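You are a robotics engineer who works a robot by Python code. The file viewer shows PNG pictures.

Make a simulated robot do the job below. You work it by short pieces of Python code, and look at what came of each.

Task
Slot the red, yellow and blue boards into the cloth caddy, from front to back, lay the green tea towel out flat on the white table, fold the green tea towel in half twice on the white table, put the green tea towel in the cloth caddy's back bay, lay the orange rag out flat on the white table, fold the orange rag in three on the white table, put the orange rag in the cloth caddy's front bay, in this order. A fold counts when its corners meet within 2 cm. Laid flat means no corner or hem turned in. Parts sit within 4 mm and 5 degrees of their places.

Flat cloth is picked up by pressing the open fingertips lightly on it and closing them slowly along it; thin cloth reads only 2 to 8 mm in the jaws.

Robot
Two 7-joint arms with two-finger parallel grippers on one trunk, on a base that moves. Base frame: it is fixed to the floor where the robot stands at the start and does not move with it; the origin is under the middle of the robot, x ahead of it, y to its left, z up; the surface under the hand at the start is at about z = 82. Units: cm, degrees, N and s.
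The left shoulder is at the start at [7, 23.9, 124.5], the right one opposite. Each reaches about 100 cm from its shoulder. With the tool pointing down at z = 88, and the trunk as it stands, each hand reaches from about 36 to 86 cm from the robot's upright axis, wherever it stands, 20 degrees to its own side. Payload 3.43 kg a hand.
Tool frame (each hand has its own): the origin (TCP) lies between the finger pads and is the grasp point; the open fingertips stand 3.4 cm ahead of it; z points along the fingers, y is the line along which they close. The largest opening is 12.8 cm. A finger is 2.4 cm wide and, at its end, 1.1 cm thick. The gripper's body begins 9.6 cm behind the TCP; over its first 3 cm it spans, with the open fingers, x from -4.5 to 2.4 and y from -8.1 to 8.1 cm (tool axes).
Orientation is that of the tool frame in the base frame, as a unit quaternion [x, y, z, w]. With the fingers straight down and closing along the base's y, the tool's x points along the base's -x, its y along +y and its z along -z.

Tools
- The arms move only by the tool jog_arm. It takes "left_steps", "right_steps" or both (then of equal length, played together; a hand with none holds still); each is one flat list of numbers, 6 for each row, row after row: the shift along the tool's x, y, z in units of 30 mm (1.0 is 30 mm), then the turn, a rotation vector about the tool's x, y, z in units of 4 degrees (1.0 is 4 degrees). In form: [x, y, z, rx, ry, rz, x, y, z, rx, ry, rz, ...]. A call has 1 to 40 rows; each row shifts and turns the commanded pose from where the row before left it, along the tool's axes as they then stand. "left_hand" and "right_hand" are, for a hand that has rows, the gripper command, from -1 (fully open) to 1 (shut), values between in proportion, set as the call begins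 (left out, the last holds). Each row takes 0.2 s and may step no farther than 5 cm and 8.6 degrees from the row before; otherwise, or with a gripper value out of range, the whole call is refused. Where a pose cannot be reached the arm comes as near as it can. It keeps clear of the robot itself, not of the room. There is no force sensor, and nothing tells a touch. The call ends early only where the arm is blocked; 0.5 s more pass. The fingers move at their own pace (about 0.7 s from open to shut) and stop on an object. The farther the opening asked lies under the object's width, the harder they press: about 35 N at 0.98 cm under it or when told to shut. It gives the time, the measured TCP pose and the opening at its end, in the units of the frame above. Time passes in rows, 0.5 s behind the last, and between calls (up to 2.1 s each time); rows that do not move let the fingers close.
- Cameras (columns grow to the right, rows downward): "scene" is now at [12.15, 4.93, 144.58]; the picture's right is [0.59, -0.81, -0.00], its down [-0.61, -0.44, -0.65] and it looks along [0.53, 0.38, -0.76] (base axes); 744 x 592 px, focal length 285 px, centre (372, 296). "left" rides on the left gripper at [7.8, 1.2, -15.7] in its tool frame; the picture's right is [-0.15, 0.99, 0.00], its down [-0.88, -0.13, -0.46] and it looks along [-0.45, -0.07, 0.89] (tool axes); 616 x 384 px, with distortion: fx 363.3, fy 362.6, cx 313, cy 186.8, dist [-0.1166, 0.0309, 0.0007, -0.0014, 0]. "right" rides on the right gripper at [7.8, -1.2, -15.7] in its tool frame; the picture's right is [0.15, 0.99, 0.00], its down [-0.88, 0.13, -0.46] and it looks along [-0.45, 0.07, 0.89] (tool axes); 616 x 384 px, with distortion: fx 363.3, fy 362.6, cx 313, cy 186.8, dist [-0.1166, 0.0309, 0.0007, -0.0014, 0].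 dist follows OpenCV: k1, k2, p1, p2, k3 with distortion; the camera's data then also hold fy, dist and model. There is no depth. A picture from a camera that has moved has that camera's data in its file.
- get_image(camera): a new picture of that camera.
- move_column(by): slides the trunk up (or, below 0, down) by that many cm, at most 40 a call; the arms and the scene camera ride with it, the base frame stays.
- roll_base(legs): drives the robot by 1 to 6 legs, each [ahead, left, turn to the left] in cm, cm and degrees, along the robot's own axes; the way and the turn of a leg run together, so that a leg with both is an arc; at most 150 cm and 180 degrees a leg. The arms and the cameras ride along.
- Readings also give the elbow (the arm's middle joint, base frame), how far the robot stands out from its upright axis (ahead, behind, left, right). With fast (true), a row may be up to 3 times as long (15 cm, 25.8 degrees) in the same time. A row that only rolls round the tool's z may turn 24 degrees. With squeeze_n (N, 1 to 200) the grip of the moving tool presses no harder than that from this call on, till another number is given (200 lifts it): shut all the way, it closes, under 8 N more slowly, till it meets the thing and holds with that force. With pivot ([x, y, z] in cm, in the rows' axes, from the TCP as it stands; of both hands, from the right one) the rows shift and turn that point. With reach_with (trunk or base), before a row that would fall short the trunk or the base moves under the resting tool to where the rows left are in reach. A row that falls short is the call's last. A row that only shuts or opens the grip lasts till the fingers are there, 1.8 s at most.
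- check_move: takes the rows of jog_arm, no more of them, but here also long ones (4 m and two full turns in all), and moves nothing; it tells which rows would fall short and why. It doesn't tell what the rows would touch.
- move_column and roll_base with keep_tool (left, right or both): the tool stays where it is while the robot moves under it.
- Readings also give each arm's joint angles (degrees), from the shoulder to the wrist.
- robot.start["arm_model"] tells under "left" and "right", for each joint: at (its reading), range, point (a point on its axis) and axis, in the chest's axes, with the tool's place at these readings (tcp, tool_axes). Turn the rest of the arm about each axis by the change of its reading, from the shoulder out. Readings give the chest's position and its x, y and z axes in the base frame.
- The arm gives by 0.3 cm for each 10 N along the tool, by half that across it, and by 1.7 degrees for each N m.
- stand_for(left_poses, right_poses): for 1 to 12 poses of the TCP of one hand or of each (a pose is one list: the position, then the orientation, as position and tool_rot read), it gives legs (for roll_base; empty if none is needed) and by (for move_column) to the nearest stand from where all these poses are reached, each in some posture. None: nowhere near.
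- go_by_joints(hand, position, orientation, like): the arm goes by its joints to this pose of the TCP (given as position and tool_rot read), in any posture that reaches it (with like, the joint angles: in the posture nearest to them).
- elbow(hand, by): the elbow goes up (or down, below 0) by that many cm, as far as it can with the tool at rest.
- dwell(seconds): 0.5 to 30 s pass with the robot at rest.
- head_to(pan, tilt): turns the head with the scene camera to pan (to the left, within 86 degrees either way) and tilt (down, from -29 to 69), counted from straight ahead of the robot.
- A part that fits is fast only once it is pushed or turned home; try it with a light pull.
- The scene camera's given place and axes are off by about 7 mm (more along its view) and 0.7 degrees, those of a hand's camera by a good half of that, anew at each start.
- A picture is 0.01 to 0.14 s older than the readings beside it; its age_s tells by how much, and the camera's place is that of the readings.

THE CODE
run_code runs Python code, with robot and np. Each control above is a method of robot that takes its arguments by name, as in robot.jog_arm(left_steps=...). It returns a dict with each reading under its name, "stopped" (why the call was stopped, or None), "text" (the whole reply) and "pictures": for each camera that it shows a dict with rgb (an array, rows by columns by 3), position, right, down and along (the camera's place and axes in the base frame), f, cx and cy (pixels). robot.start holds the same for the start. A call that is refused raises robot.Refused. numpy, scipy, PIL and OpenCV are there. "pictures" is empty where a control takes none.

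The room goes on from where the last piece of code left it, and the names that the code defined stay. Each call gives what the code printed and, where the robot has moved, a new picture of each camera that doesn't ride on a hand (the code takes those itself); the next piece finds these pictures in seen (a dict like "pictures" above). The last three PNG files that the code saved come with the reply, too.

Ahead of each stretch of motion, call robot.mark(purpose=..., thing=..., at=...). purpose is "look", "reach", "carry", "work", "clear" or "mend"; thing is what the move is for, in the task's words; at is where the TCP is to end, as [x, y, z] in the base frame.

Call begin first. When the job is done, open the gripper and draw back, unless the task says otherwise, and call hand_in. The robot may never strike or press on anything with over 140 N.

Request:
begin()

```text
The code runs in /workdir/runs/start0.
t: 0.0
left_position: [39.56, 46.61, 111.34]
left_tool_rot: [-0.001, 1.0, 0.0, -0.001]
left_grip_width: 12.78
left_joint angles: [-6.2, 102.8, 15.8, 127.0, 105.7, -89.6, 39.5]
left_elbow: [10.88, 65.38, 134.35]
right_position: [50.81, -34.98, 118.07]
right_tool_rot: [0.001, 1.0, 0.0, 0.0]
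right_grip_width: 12.81
right_joint angles: [101.8, 60.4, -76.9, 113.4, -74.8, 108.7, -123.8]
right_elbow: [30.45, -59.38, 130.29]
trunk travel left (down, up): [-72.5, 21.5]
robot x, y, heading: [0.04, -0.15, -0.1]
stands out: [56.3, 29.9, 73.8, 67.4]
chest position: [0.33, 0.07, 124.46]
chest axes: [[1.0, 0.0, -0.0028], [0.0, 1.0, -0.0004], [0.0028, 0.0004, 1.0]]
head pan, tilt: [35.8, 49.0]
at 0 s; pictures: scene
```

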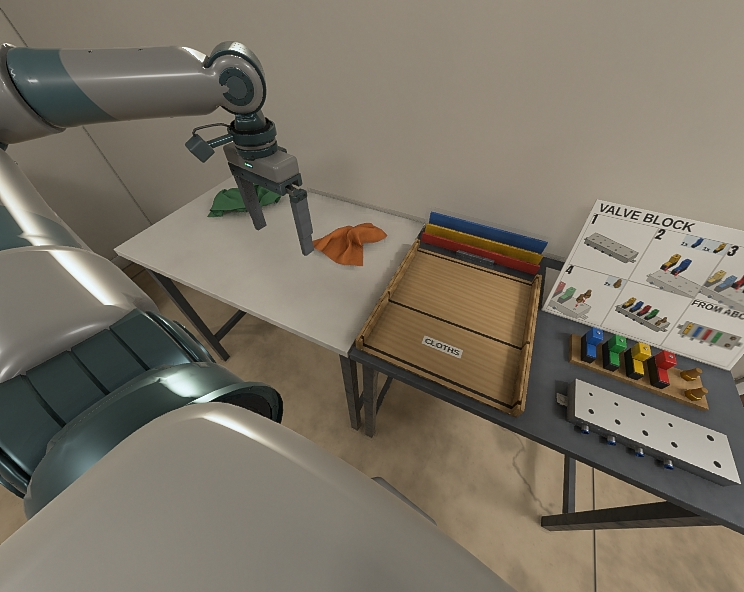

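```python
import json, os
from PIL import Image
print(robot.start.keys())
for k,v in robot.start.items():
    if k not in('pictures',): print(k, v)
P={}
for c in ['scene','left','right']:
    r=robot.get_image(camera=c)
    p=r['pictures'][c]; P[c]=p
    print(c,{k:v for k,v in p.items() if k!='rgb'})
    im=Image.fromarray(p['rgb'])
    im=im.resize((im.width*2,im.height*2),Image.LANCZOS); im.save(c+'.png')
print([m for m in dir(robot) if not m.startswith('_')])
```

```text
dict_keys(['stopped', 'text', 't', 'left_position', 'left_tool_rot', 'left_grip_width', 'left_joint angles', 'left_elbow', 'right_position', 'right_tool_rot', 'right_grip_width', 'right_joint angles', 'right_elbow', 'trunk travel left (down, up)', 'robot x, y, heading', 'stands out', 'chest position', 'chest axes', 'head pan, tilt', 'pictures', 'arm_model'])
stopped None
text t: 0.0
left_position: [39.56, 46.61, 111.34]
left_tool_rot: [-0.001, 1.0, 0.0, -0.001]
left_grip_width: 12.78
left_joint angles: [-6.2, 102.8, 15.8, 127.0, 105.7, -89.6, 39.5]
left_elbow: [10.88, 65.38, 134.35]
right_position: [50.81, -34.98, 118.07]
right_tool_rot: [0.001, 1.0, 0.0, 0.0]
right_grip_width: 12.81
right_joint angles: [101.8, 60.4, -76.9, 113.4, -74.8, 108.7, -123.8]
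right_elbow: [30.45, -59.38, 130.29]
trunk travel left (down, up): [-72.5, 21.5]
robot x, y, heading: [0.04, -0.15, -0.1]
stands out: [56.3, 29.9, 73.8, 67.4]
chest position: [0.33, 0.07, 124.46]
chest axes: [[1.0, 0.0, -0.0028], [0.0, 1.0, -0.0004], [0.0028, 0.0004, 1.0]]
head pan, tilt: [35.8, 49.0]
t 0.0
left_position [39.56, 46.61, 111.34]
left_tool_rot [-0.001, 1.0, 0.0, -0.001]
left_grip_width 12.78
left_joint angles [-6.2, 102.8, 15.8, 127.0, 105.7, -89.6, 39.5]
left_elbow [10.88, 65.38, 134.35]
right_position [50.81, -34.98, 118.07]
right_tool_rot [0.001, 1.0, 0.0, 0.0]
right_grip_width 12.81
right_joint angles [101.8, 60.4, -76.9, 113.4, -74.8, 108.7, -123.8]
right_elbow [30.45, -59.38, 130.29]
trunk travel left (down, up) [-72.5, 21.5]
robot x, y, heading [0.04, -0.15, -0.1]
stands out [56.3, 29.9, 73.8, 67.4]
chest position [0.33, 0.07, 124.46]
chest axes [[1.0, 0.0, -0.0028], [0.0, 1.0, -0.0004], [0.0028, 0.0004, 1.0]]
head pan, tilt [35.8, 49.0]
arm_model {'left': {'at': [-6.23, 102.78, 15.78, 127.02, 105.67, -89.63, 39.49], 'range': [[-66.0, 170.0], [-23.0, 147.0], [-147.0, 147.0], [2.0, 144.0], [-164.0, 164.0], [-115.0, 115.0], [-172.0, 172.0]], 'point': [[6.65, 16.28, 0.06], [6.65, 23.9, 0.06], [6.95, 36.43, 2.9], [10.87, 65.47, 10.04], [21.19, 61.05, 10.89], [38.86, 46.51, 10.81], [38.89, 46.52, 5.31]], 'axis': [[0.0, -1.0, -0.0004], [0.9944, 0.0, -0.1057], [-0.0234, -0.9751, -0.2204], [0.1712, 0.2133, -0.9619], [-0.7723, 0.6352, 0.0034], [-0.6352, -0.7723, -0.0035], [-0.0046, -0.0007, 1.0]], 'slides': [False, False, False, False, False, False, False], 'tcp': [38.97, 46.53, -12.79], 'tool_axes': [[-1.0, -0.0009, -0.0046], [-0.0009, 1.0, 0.0007], [0.0046, 0.0007, -1.0]]}, 'right': {'at': [101.83, 60.44, -76.92, 113.39, -74.77, 108.74, -123.77], 'range': [[-66.0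, 170.0], [-23.0, 147.0], [-147.0, 147.0], [2.0, 144.0], [-164.0, 164.0], [-115.0, 115.0], [-172.0, 172.0]], 'point': [[6.65, -16.38, 0.05], [6.65, -23.99, 0.05], [12.86, -35.17, 1.36], [29.88, -59.69, 5.72], [38.0, -53.2, 10.03], [50.04, -35.21, 17.46], [50.07, -35.2, 11.96]], 'axis': [[0.0, -1.0, -0.0004], [0.2077, 0.0004, -0.9782], [0.4826, -0.8699, 0.1021], [-0.3949, -0.112, 0.9119], [0.5259, 0.7863, 0.3243], [-0.8306, 0.5569, -0.0032], [0.0044, 0.0009, -1.0]], 'slides': [False, False, False, False, False, False, False], 'tcp': [50.15, -35.18, -6.14], 'tool_axes': [[-1.0, 0.0012, -0.0044], [0.0012, 1.0, 0.0009], [0.0044, 0.0009, -1.0]]}}
scene {'position': array([ 12.15,   4.93, 144.58]), 'right': array([ 0.5851, -0.8109, -0.0013]), 'down': array([-0.6142, -0.4421, -0.6537]), 'along': array([ 0.5296,  0.3833, -0.7567]), 'f': 285.4, 'cx': 372.0, 'cy': 296.0, 'age_s': 0.035}
left {'position': array([ 31.95,  47.62, 127.02]), 'right': array([ 0.1447,  0.9895, -0.001 ]), 'down': array([ 0.8813, -0.1284,  0.4549]), 'along': array([ 0.4499, -0.0666, -0.8905]), 'f': 363.3, 'cx': 313.0, 'cy': 186.8, 'fy': 362.6, 'dist': array([-0.1166,  0.0309,  0.0007, -0.0014,  0.    ]), 'model': 'radial', 'age_s': 0.019}
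right {'position': array([ 43.08, -36.31, 133.83]), 'right': array([-1.448e-01,  9.895e-01,  5.000e-04]), 'down': array([0.8813, 0.1288, 0.4545]), 'along': array([ 0.4497,  0.0663, -0.8907]), 'f': 363.3, 'cx': 313.0, 'cy': 186.8, 'fy': 362.6, 'dist': array([-0.1166,  0.0309,  0.0007, -0.0014,  0.    ]), 'model': 'radial', 'age_s': 0.034}
['Refused', 'start']
at 0 s; pictures: scene.png, left.png, right.png
```

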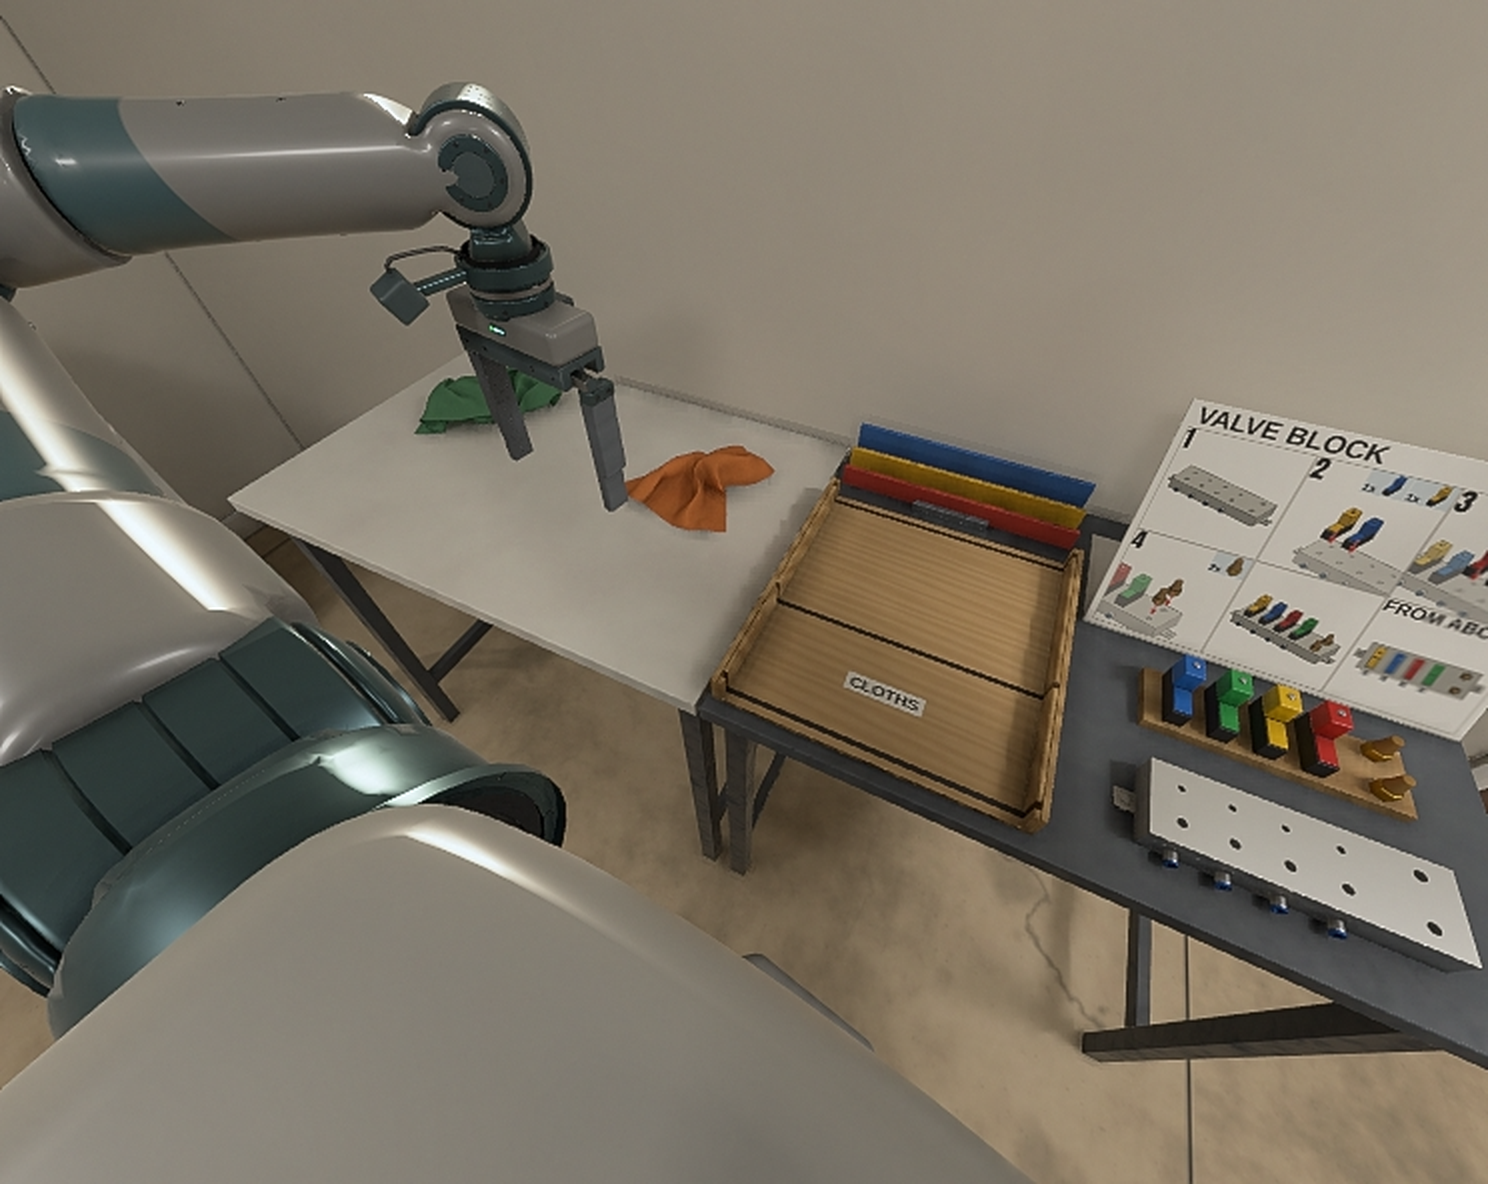

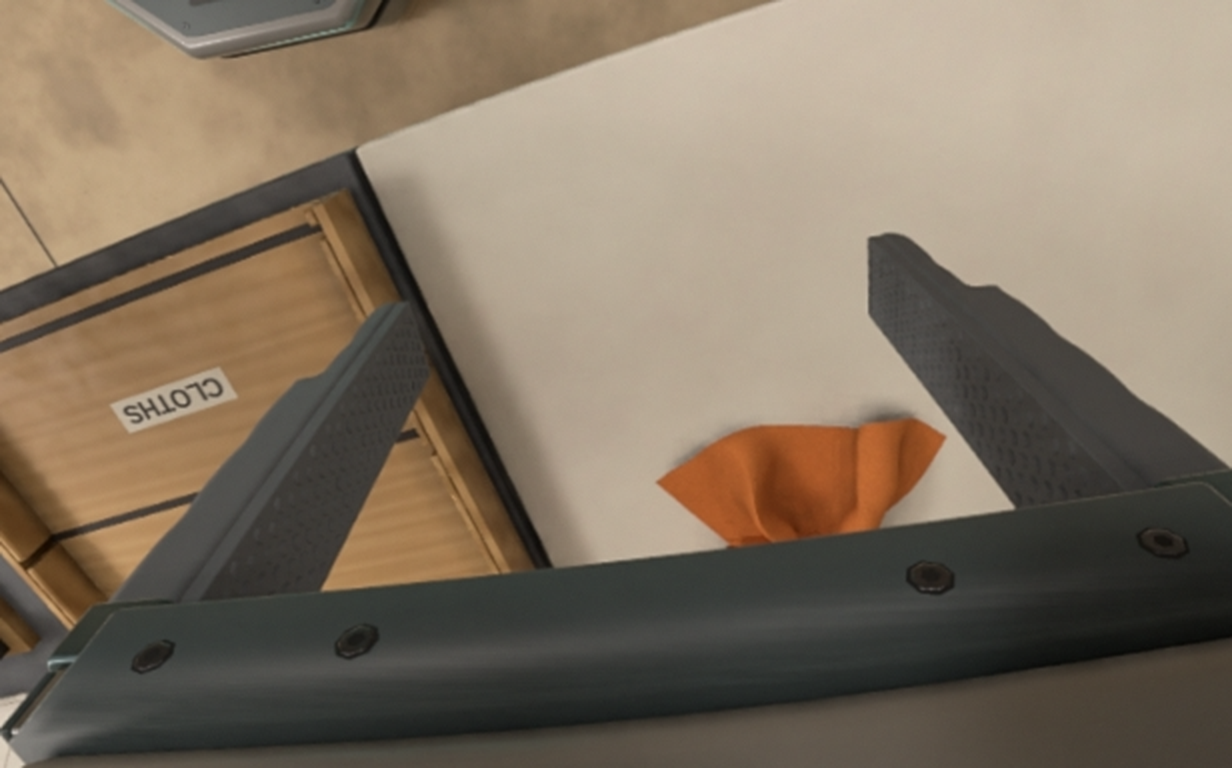

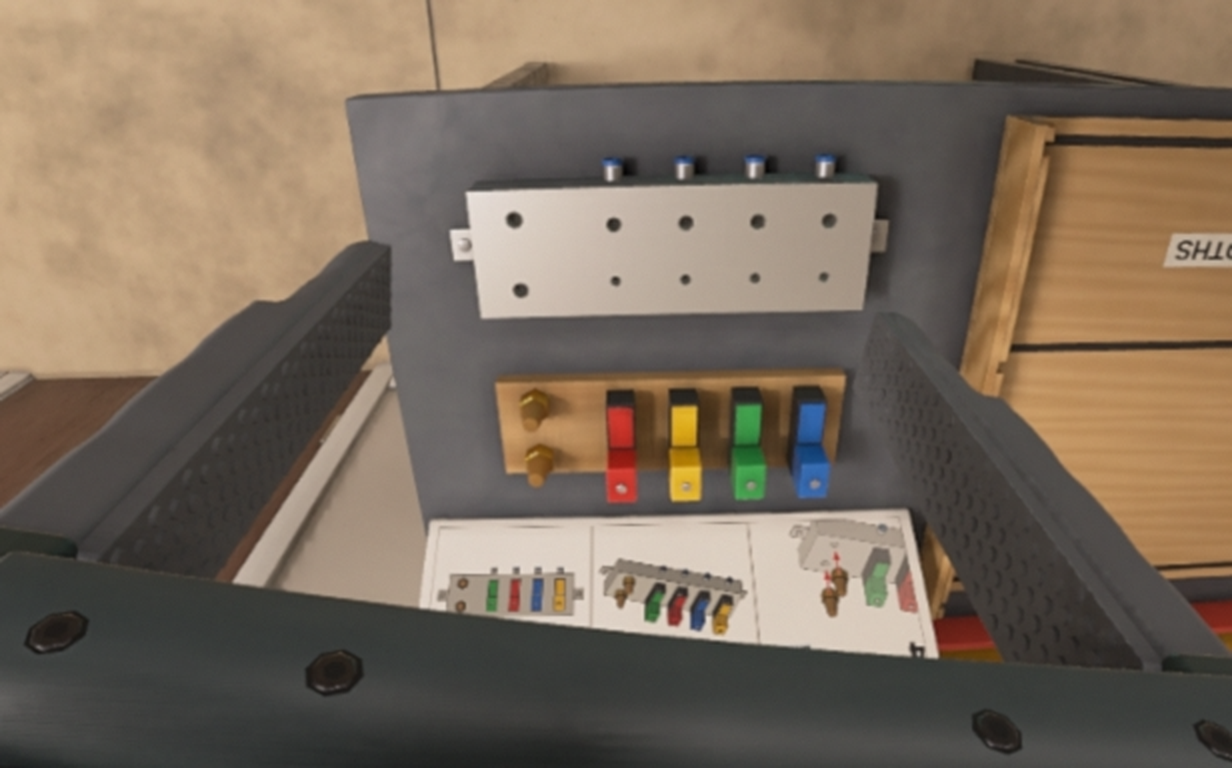

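```python
import cv2, pickle
from scipy.spatial.transform import Rotation as Rot, Slerp
np.set_printoptions(precision=2,suppress=True,linewidth=160)
def Kd(p):
    K=np.array([[p['f'],0,p['cx']],[0,p.get('fy',p['f']),p['cy']],[0,0,1.]])
    return K,np.array(p.get('dist',np.zeros(5)),float)
def Rc(p):
    M=np.array([p['right'],p['down'],p['along']],float)
    u,s,vt=np.linalg.svd(M); return u@vt
def proj(p,X):
    X=np.atleast_2d(np.array(X,float)); K,d=Kd(p)
    c=(X-p['position'])@Rc(p).T
    x=c[:,0]/c[:,2]; y=c[:,1]/c[:,2]; r2=x*x+y*y
    k=1+d[0]*r2+d[1]*r2*r2
    xd=x*k+2*d[2]*x*y+d[3]*(r2+2*x*x); yd=y*k+d[2]*(r2+2*y*y)+2*d[3]*x*y
    uv=np.stack([K[0,0]*xd+K[0,2],K[1,1]*yd+K[1,2]],1)
    uv[c[:,2]<=0]=-1e4
    return uv
def ray(p,uv):
    K,d=Kd(p); uv=np.atleast_2d(np.array(uv,float))
    n=cv2.undistortPointsIter(uv.reshape(-1,1,2),K,d,None,None,(cv2.TERM_CRITERIA_COUNT|cv2.TERM_CRITERIA_EPS,50,1e-9)).reshape(-1,2)
    r=np.c_[n,np.ones(len(n))]@Rc(p)
    return r/np.linalg.norm(r,axis=1,keepdims=True)
def onz(p,uv,z):
    r=ray(p,uv); t=(z-p['position'][2])/r[:,2]
    return p['position']+r*t[:,None]
def tri(obs):
    A=np.zeros((3,3));b=np.zeros(3);L=[]
    for p,uv in obs:
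        r=ray(p,uv)[0];M=np.eye(3)-np.outer(r,r);A+=M;b+=M@p['position'];L.append((M,p['position']))
    X=np.linalg.solve(A,b)
    return X,[round(float(np.linalg.norm(M@(X-o))),2) for M,o in L]
def crop(p,x0,y0,x1,y1,s=6,name='crop.png',step=10,pts=None,gain=1.0):
    im=p['rgb'][y0:y1,x0:x1]
    im=cv2.resize(im,None,fx=s,fy=s,interpolation=cv2.INTER_CUBIC)
    im=np.clip(im*gain,0,255).astype(np.uint8).copy()
    for x in range((x0//step+1)*step,x1,step):
        X=int((x-x0+.5)*s); cv2.line(im,(X,0),(X,8),(255,255,0),1)
        if x%(2*step)==0: cv2.putText(im,str(x),(X-12,20),0,.4,(255,255,0),1)
    for y in range((y0//step+1)*step,y1,step):
        Y=int((y-y0+.5)*s); cv2.line(im,(0,Y),(8,Y),(255,255,0),1)
        if y%(2*step)==0: cv2.putText(im,str(y),(10,Y+4),0,.4,(255,255,0),1)
    if pts is not None:
        for u,v in pts:
            cv2.circle(im,(int((u-x0+.5)*s),int((v-y0+.5)*s)),3,(255,0,255),1)
    Image.fromarray(im).save(name); return im
def ortho(p,xr,yr,z,s=12,name='ortho.png',grid=5,gain=1.0,frame=None,pts=None):
    # picture up = +x, picture left = +y
    xs=np.arange(xr[1],xr[0],-1/s)-.5/s; ys=np.arange(yr[1],yr[0],-1/s)-.5/s
    Y,X=np.meshgrid(ys,xs); W=np.c_[X.ravel(),Y.ravel(),np.full(X.size,z)]
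    if frame is not None: W=frame(W)
    uv=proj(p,W).astype(np.float32)
    raw=cv2.remap(p['rgb'],uv[:,0].reshape(X.shape),uv[:,1].reshape(X.shape),cv2.INTER_CUBIC)
    im=np.clip(raw*gain,0,255).astype(np.uint8).copy()
    if grid:
        for x in np.arange(np.ceil(xr[0]/grid)*grid,xr[1],grid):
            r=int((xr[1]-x)*s); cv2.putText(im,'%g'%x,(2,r+4),0,.4,(0,255,255),1)
            for y in np.arange(np.ceil(yr[0]/grid)*grid,yr[1],grid):
                c=int((yr[1]-y)*s); cv2.drawMarker(im,(c,r),(0,255,255),cv2.MARKER_CROSS,5,1)
        for y in np.arange(np.ceil(yr[0]/grid)*grid,yr[1],grid):
            c=int((yr[1]-y)*s); cv2.putText(im,'%g'%y,(c-8,12),0,.4,(0,255,255),1)
    if pts is not None:
        for q in pts: cv2.circle(im,(int((yr[1]-q[1])*s),int((xr[1]-q[0])*s)),4,(255,0,255),1)
    if name: Image.fromarray(im).save(name)
    return raw
S0=P['scene'];L0=P['left'];R0=P['right']
crop(S0,400,195,560,315,s=9,name='a.png',gain=1.3)
crop(S0,345,290,545,430,s=7,name='b.png',gain=1.3)
ortho(S0,(20,110),(-50,130),82,s=8,name='c.png',grid=10,gain=1.2);
```

```text
at 0 s; pictures: a.png, b.png, c.png
```

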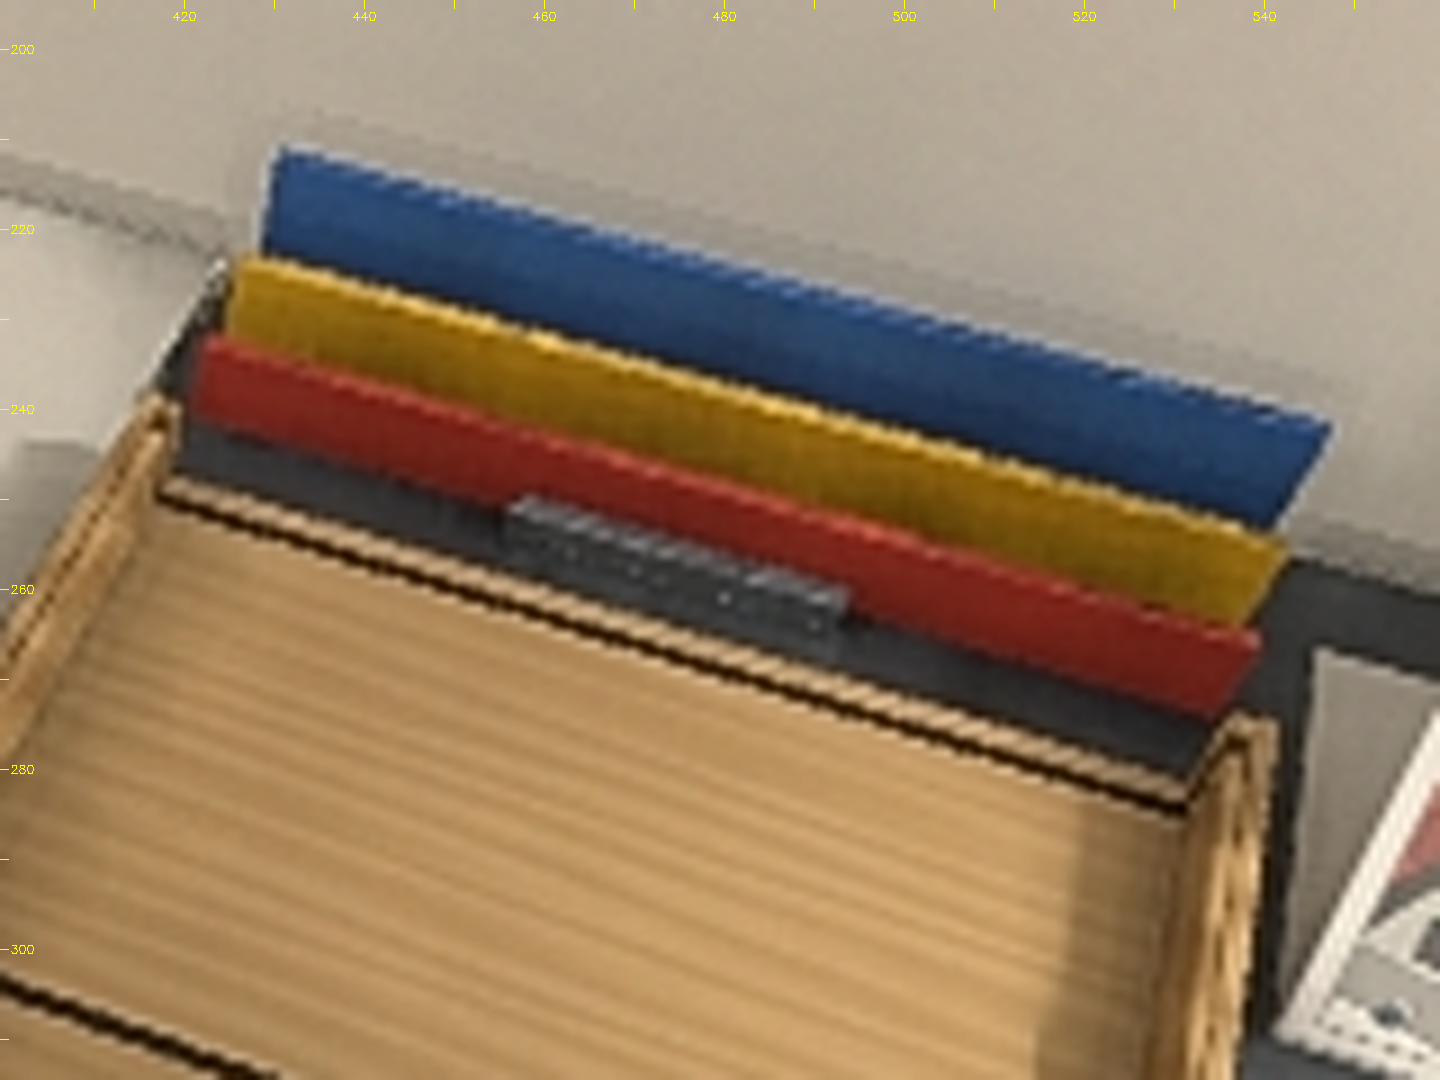

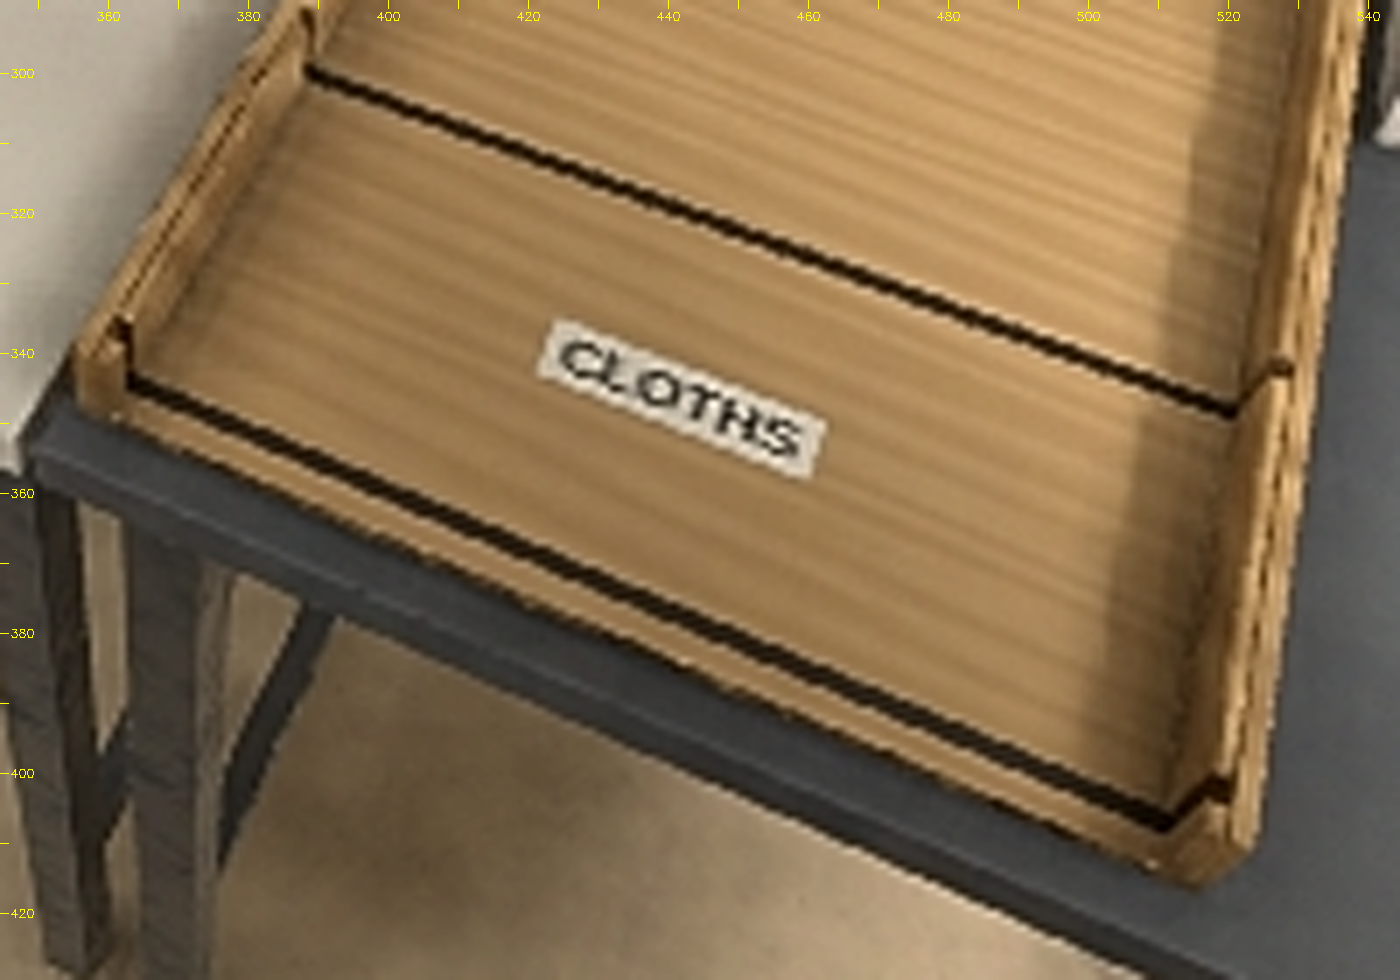

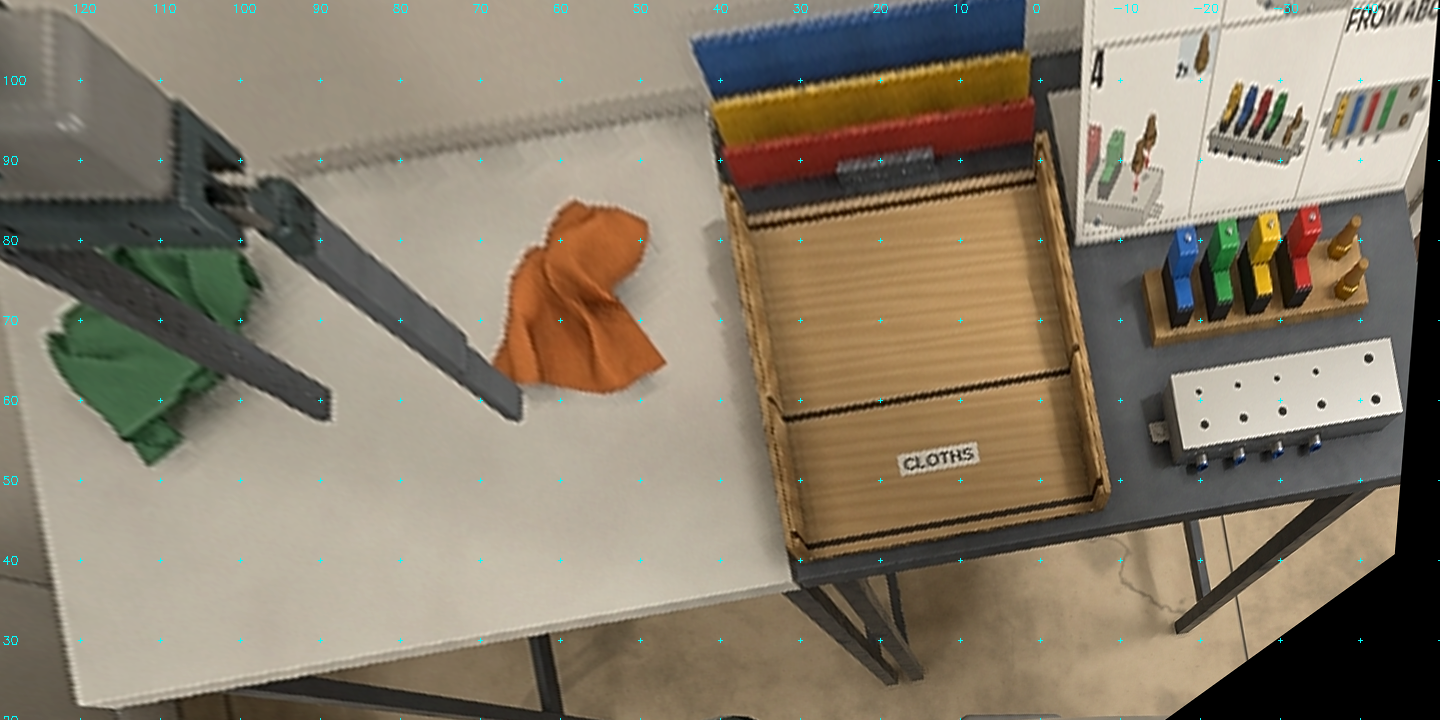

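```python
crop(L0,0,60,230,340,s=5,name='a.png',gain=1.3)
crop(R0,440,30,616,340,s=5,name='b.png',gain=1.2)
crop(S0,195,170,400,280,s=7,name='c.png',gain=1.3);
```

```text
at 0 s; pictures: a.png, b.png, c.png
```

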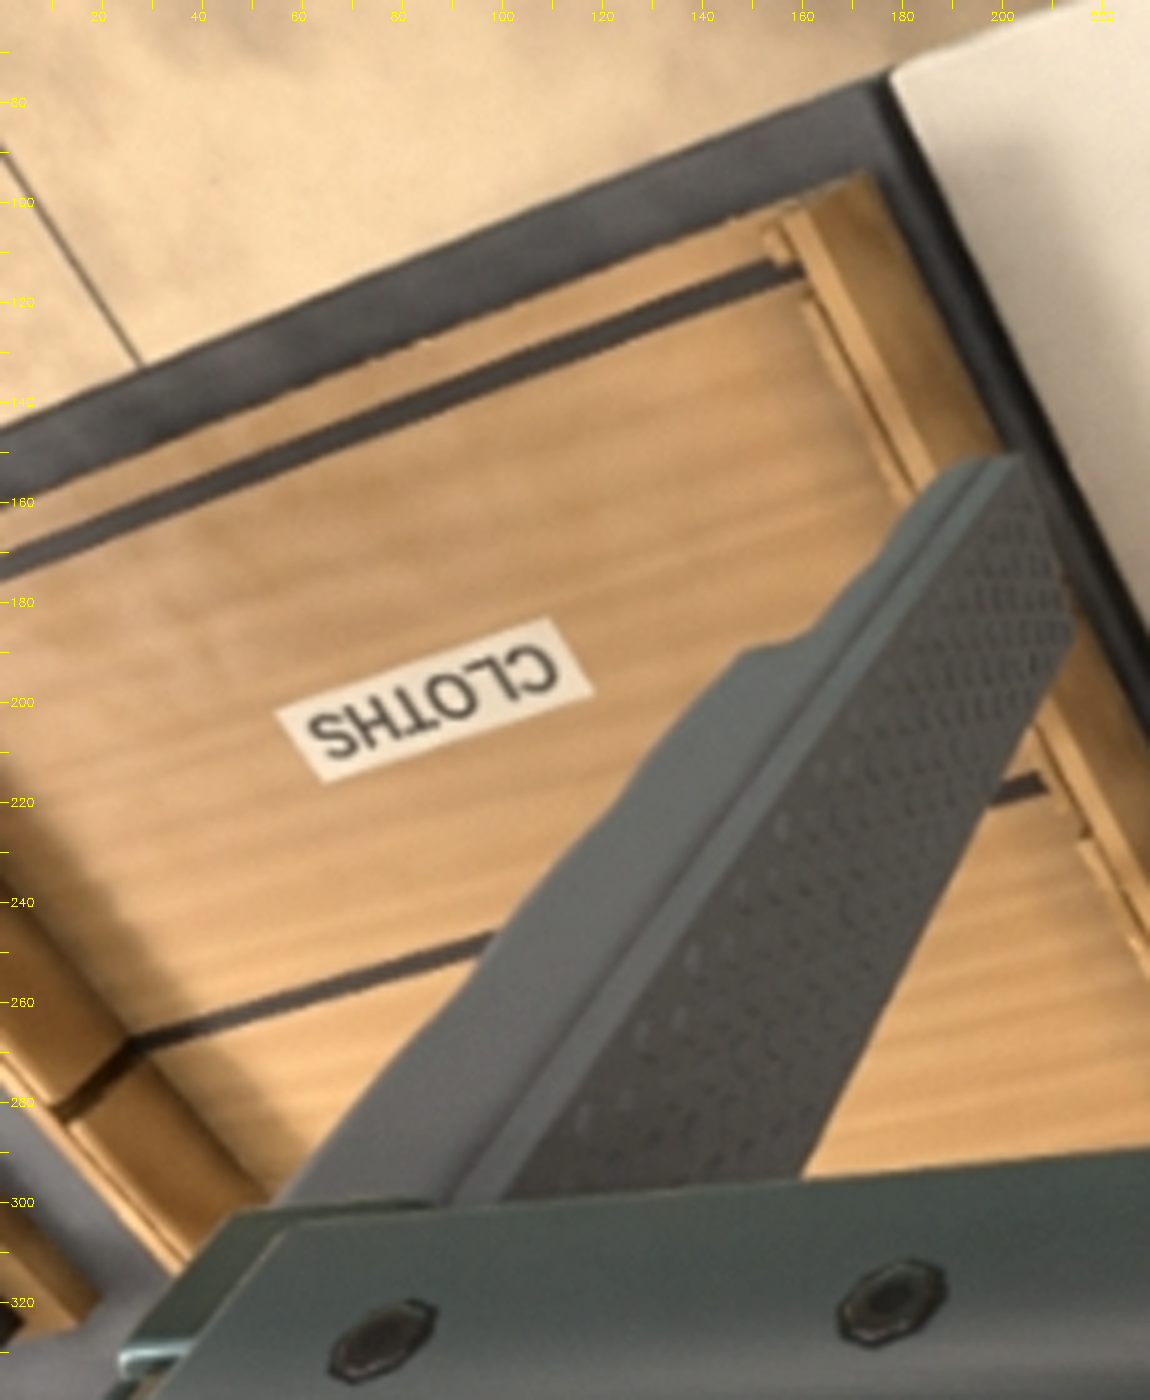

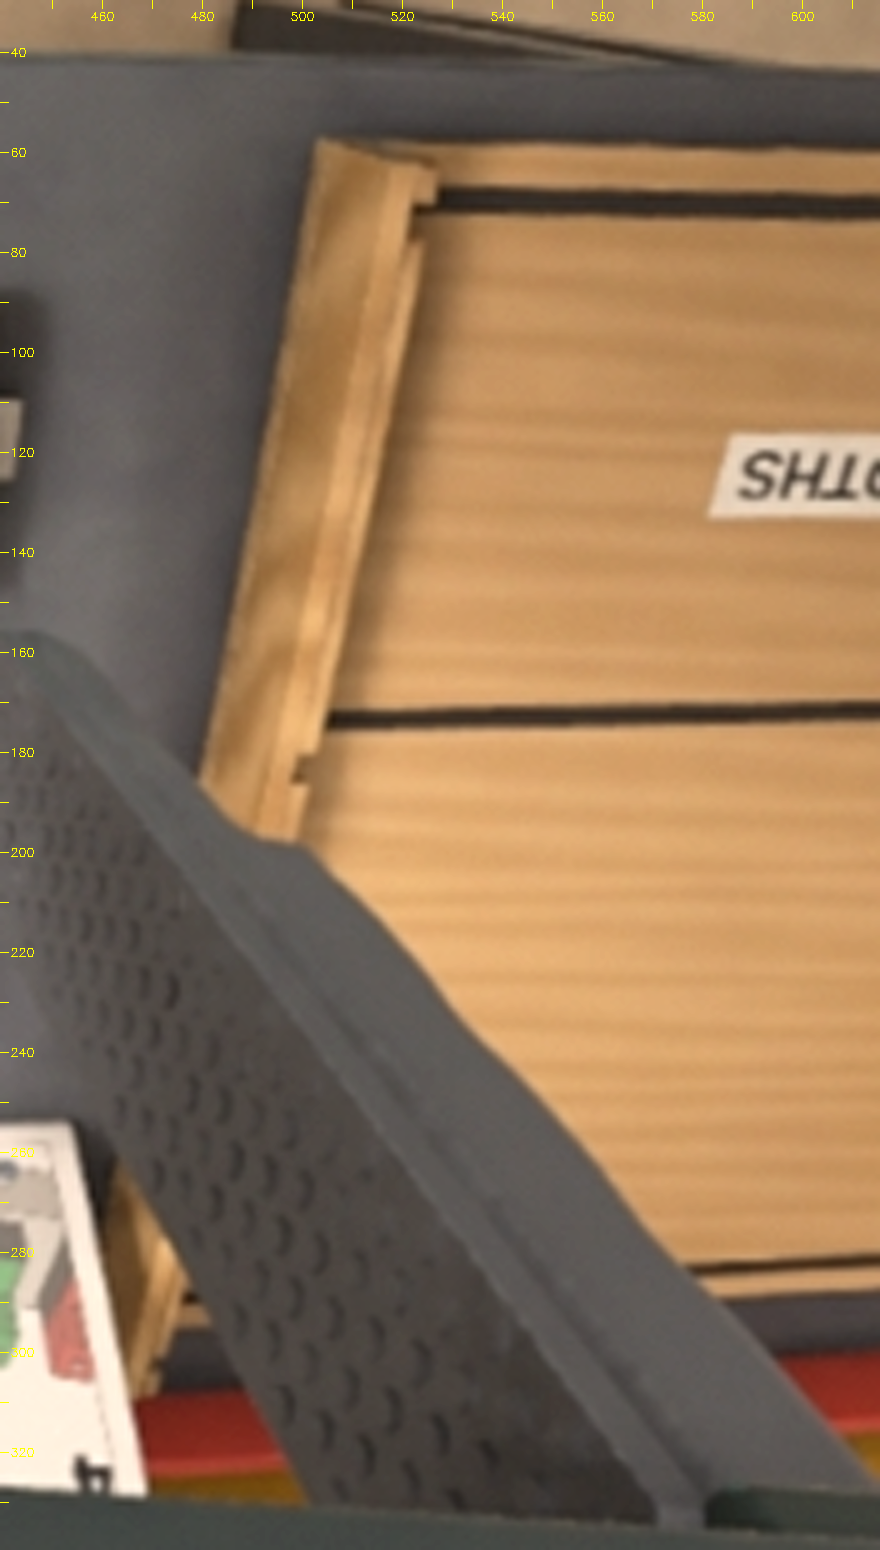

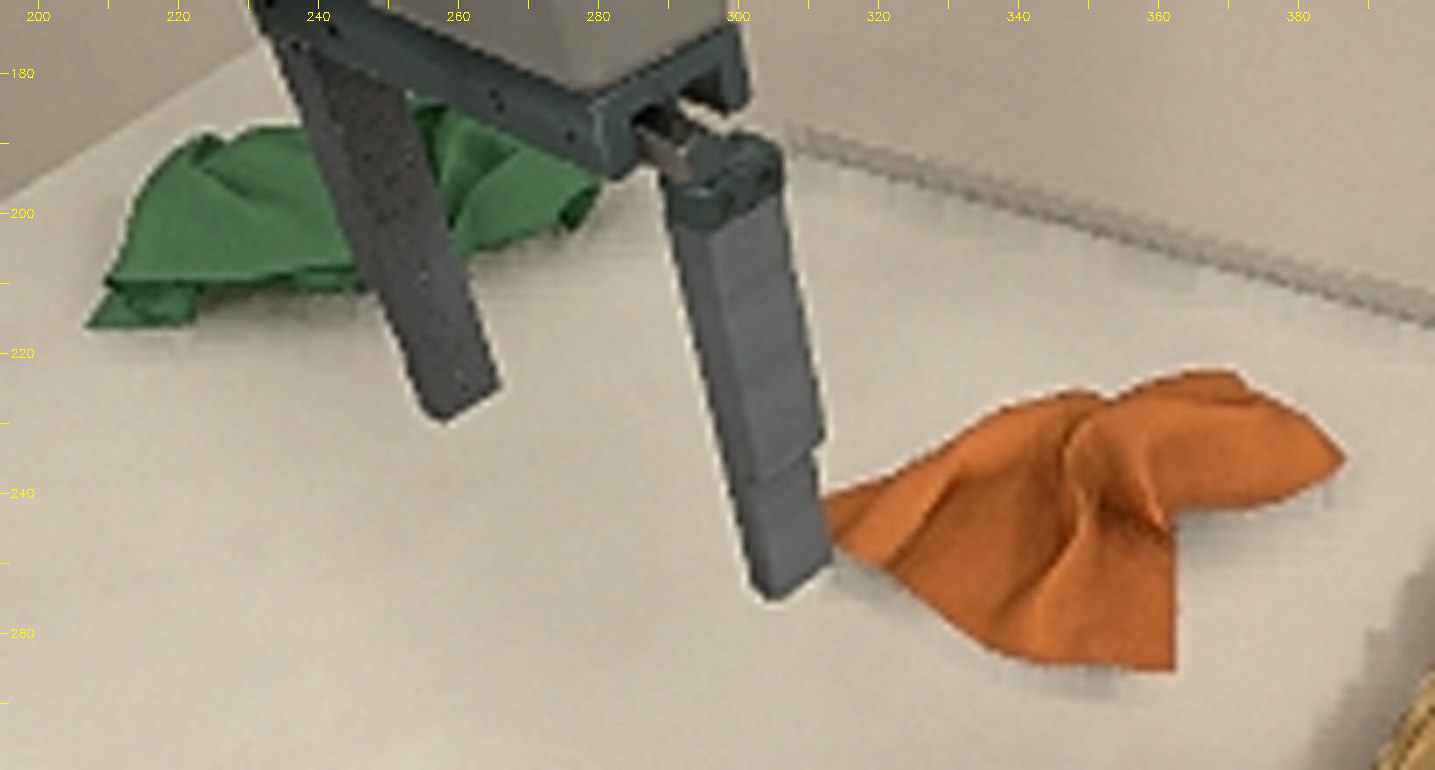

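```python
def cp(X,Y,x0,y0,s): return (x0+X/s-.5,y0+Y/s-.5)
sb=lambda X,Y:(S0,cp(X,Y,345,290,7)); sa=lambda X,Y:(S0,cp(X,Y,400,195,9))
la=lambda X,Y:(L0,cp(X,Y,0,60,5)); rb=lambda X,Y:(R0,cp(X,Y,440,30,5))
T={'lab BL':[sb(553,319),la(596,693)],'lab FL':[sb(537,374),la(549,616)],
'lab FR':[sb(810,480),la(274,712),rb(731,434)],'lab BR':[sb(828,422),la(326,785),rb(708,518)],
'lab FR lr':[la(274,712),rb(731,434)],'lab BR lr':[la(326,785),rb(708,518)],
'mid R top':[sb(1283,367),la(60,1113),rb(301,769)],
'mid R top lr':[la(60,1113),rb(301,769)],
'mid R bottom':[sb(1238,411),la(133,1046)],
'front L top':[sb(121,327),la(794,277)],
'front R top':[sb(1219,790),rb(421,222)],
'white corner':[sb(20,443),la(892,75)],
'orange corner':[(S0,cp(1177,671,195,170,7)),(L0,(657/2-.5,482/2-.5))]}
for k,o in T.items(): print(k,*tri(o))
```

```text
lab BL [51.41 17.5  84.26] [0.01, 0.01]
lab FL [49.11 16.9  84.05] [0.1, 0.1]
lab FR [50.93  7.   83.51] [0.52, 0.15, 0.46]
lab BR [53.5   7.46 83.48] [0.45, 0.17, 0.39]
lab FR lr [50.83  6.67 83.35] [0.16, 0.16]
lab BR lr [53.44  7.15 83.37] [0.13, 0.13]
mid R top [62.36 -4.53 86.56] [0.72, 0.41, 0.49]
mid R top lr [62.3  -5.1  86.54] [0.0, 0.0]
mid R bottom [61.49 -3.39 84.61] [0.1, 0.1]
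front L top [40.45 28.53 87.4 ] [0.13, 0.13]
front R top [46.82 -6.92 85.96] [0.55, 0.55]
white corner [36.9  30.38 82.87] [0.08, 0.08]
orange corner [62.81 45.26 83.99] [0.16, 0.16]
at 0 s; pictures: none, as the robot has not moved
```

```python
def sz(o,z): return onz(o[0],o[1],z)[0]
for z in (82,82.5,83):
    a=sz(sa(190,415),z);b=sz(sa(1215,717),z);print('red bottom',z,a,b,np.linalg.norm(a-b),np.degrees(np.arctan2(-(a-b)[0],(a-b)[1])))
for nm,l,r in(('red',(205,337),(1258,634)),('yel',(240,258),(1287,545)),('blue',(280,149),(1332,425))):
    for z in (85,86,87,88,89,90,91,92):
        a=sz(sa(*l),z);b=sz(sa(*r),z);print(nm,z,a,b,round(np.linalg.norm(a-b),2),round(np.degrees(np.arctan2(-(a-b)[0],(a-b)[1])),2))
for nm,l,r in(('front',sb(128,380),sb(1170,823)),('mid',sb(305,72),sb(1238,411)),('back',sa(160,494),sa(1185,808))):
    a=sz(l,83.2);b=sz(r,83.2);print(nm,a,b,np.linalg.norm(a-b),np.degrees(np.arctan2(-(a-b)[0],(a-b)[1])))
for z in (10,20,30): print(z,onz(L0,[(100,28),(185,14),(45,0)],z))
crop(S0,60,180,260,380,s=6,name='a.png',gain=1.6)
crop(R0,0,150,260,320,s=5,name='b.png',gain=1.2)
crop(S0,520,300,744,592,s=4,name='c.png',gain=1.4);
```

```text
red bottom 82 [86.48 37.8  82.  ] [92.62  0.98 82.  ] 37.32682707322977 9.461966297684647
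red bottom 82.5 [85.89 37.54 82.5 ] [91.98  1.01 82.5 ] 37.02859419472841 9.461966297684638
red bottom 83 [85.3  37.28 83.  ] [91.33  1.05 83.  ] 36.73036131622706 9.46196629768463
red 85 [87.38 38.09 85.  ] [93.69  1.12 85.  ] 37.51 9.69
red 86 [86.11 37.54 86.  ] [92.32  1.18 86.  ] 36.88 9.69
red 87 [84.85 36.98 87.  ] [90.95  1.25 87.  ] 36.25 9.69
red 88 [83.59 36.42 88.  ] [89.59  1.31 88.  ] 35.62 9.69
red 89 [82.33 35.87 89.  ] [88.22  1.37 89.  ] 34.99 9.69
red 90 [81.06 35.31 90.  ] [86.85  1.44 90.  ] 34.36 9.69
red 91 [79.8  34.75 91.  ] [85.48  1.5  91.  ] 33.73 9.69
red 92 [78.54 34.2  92.  ] [84.11  1.57 92.  ] 33.1 9.69
yel 85 [92.65 39.48 85.  ] [98.98  1.54 85.  ] 38.46 9.47
yel 86 [91.3 38.9 86. ] [97.52  1.6  86.  ] 37.82 9.47
yel 87 [89.95 38.32 87.  ] [96.06  1.66 87.  ] 37.17 9.47
yel 88 [88.6  37.74 88.  ] [94.6   1.71 88.  ] 36.52 9.47
yel 89 [87.24 37.16 89.  ] [93.15  1.77 89.  ] 35.88 9.47
yel 90 [85.89 36.58 90.  ] [91.69  1.83 90.  ] 35.23 9.47
yel 91 [84.54 36.   91.  ] [90.23  1.88 91.  ] 34.59 9.47
yel 92 [83.19 35.42 92.  ] [88.77  1.94 92.  ] 33.94 9.47
blue 85 [100.34  41.83  85.  ] [106.82   1.98  85.  ] 40.37 9.24
blue 86 [98.86 41.21 86.  ] [105.24   2.03  86.  ] 39.69 9.24
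blue 87 [97.38 40.59 87.  ] [103.65   2.08  87.  ] 39.01 9.24
blue 88 [95.9  39.97 88.  ] [102.06   2.13  88.  ] 38.34 9.24
blue 89 [94.42 39.35 89.  ] [100.47   2.18  89.  ] 37.66 9.24
blue 90 [92.94 38.73 90.  ] [98.88  2.23 90.  ] 36.98 9.24
blue 91 [91.46 38.11 91.  ] [97.29  2.28 91.  ] 36.3 9.24
blue 92 [89.98 37.5  92.  ] [95.7   2.33 92.  ] 35.63 9.24
front [41.05 28.7  83.2 ] [47.14 -6.33 83.2 ] 35.55429388401231 9.865658507679592
mid [56.6  31.53 83.2 ] [62.78 -3.61 83.2 ] 35.67854260857882 9.970765066817545
back [80.38 35.79 83.2 ] [86.17  0.66 83.2 ] 35.59990690187596 9.372400904051037
10 [[ 26.63 -18.43  10.  ]
 [ 27.7    9.31  10.  ]
 [ 15.48 -32.9   10.  ]]
20 [[ 27.09 -12.79  20.  ]
 [ 28.06  12.59  20.  ]
 [ 16.88 -26.02  20.  ]]
30 [[ 27.54  -7.14  30.  ]
 [ 28.42  15.86  30.  ]
 [ 18.29 -19.14  30.  ]]
at 0 s; pictures: a.png, b.png, c.png
```

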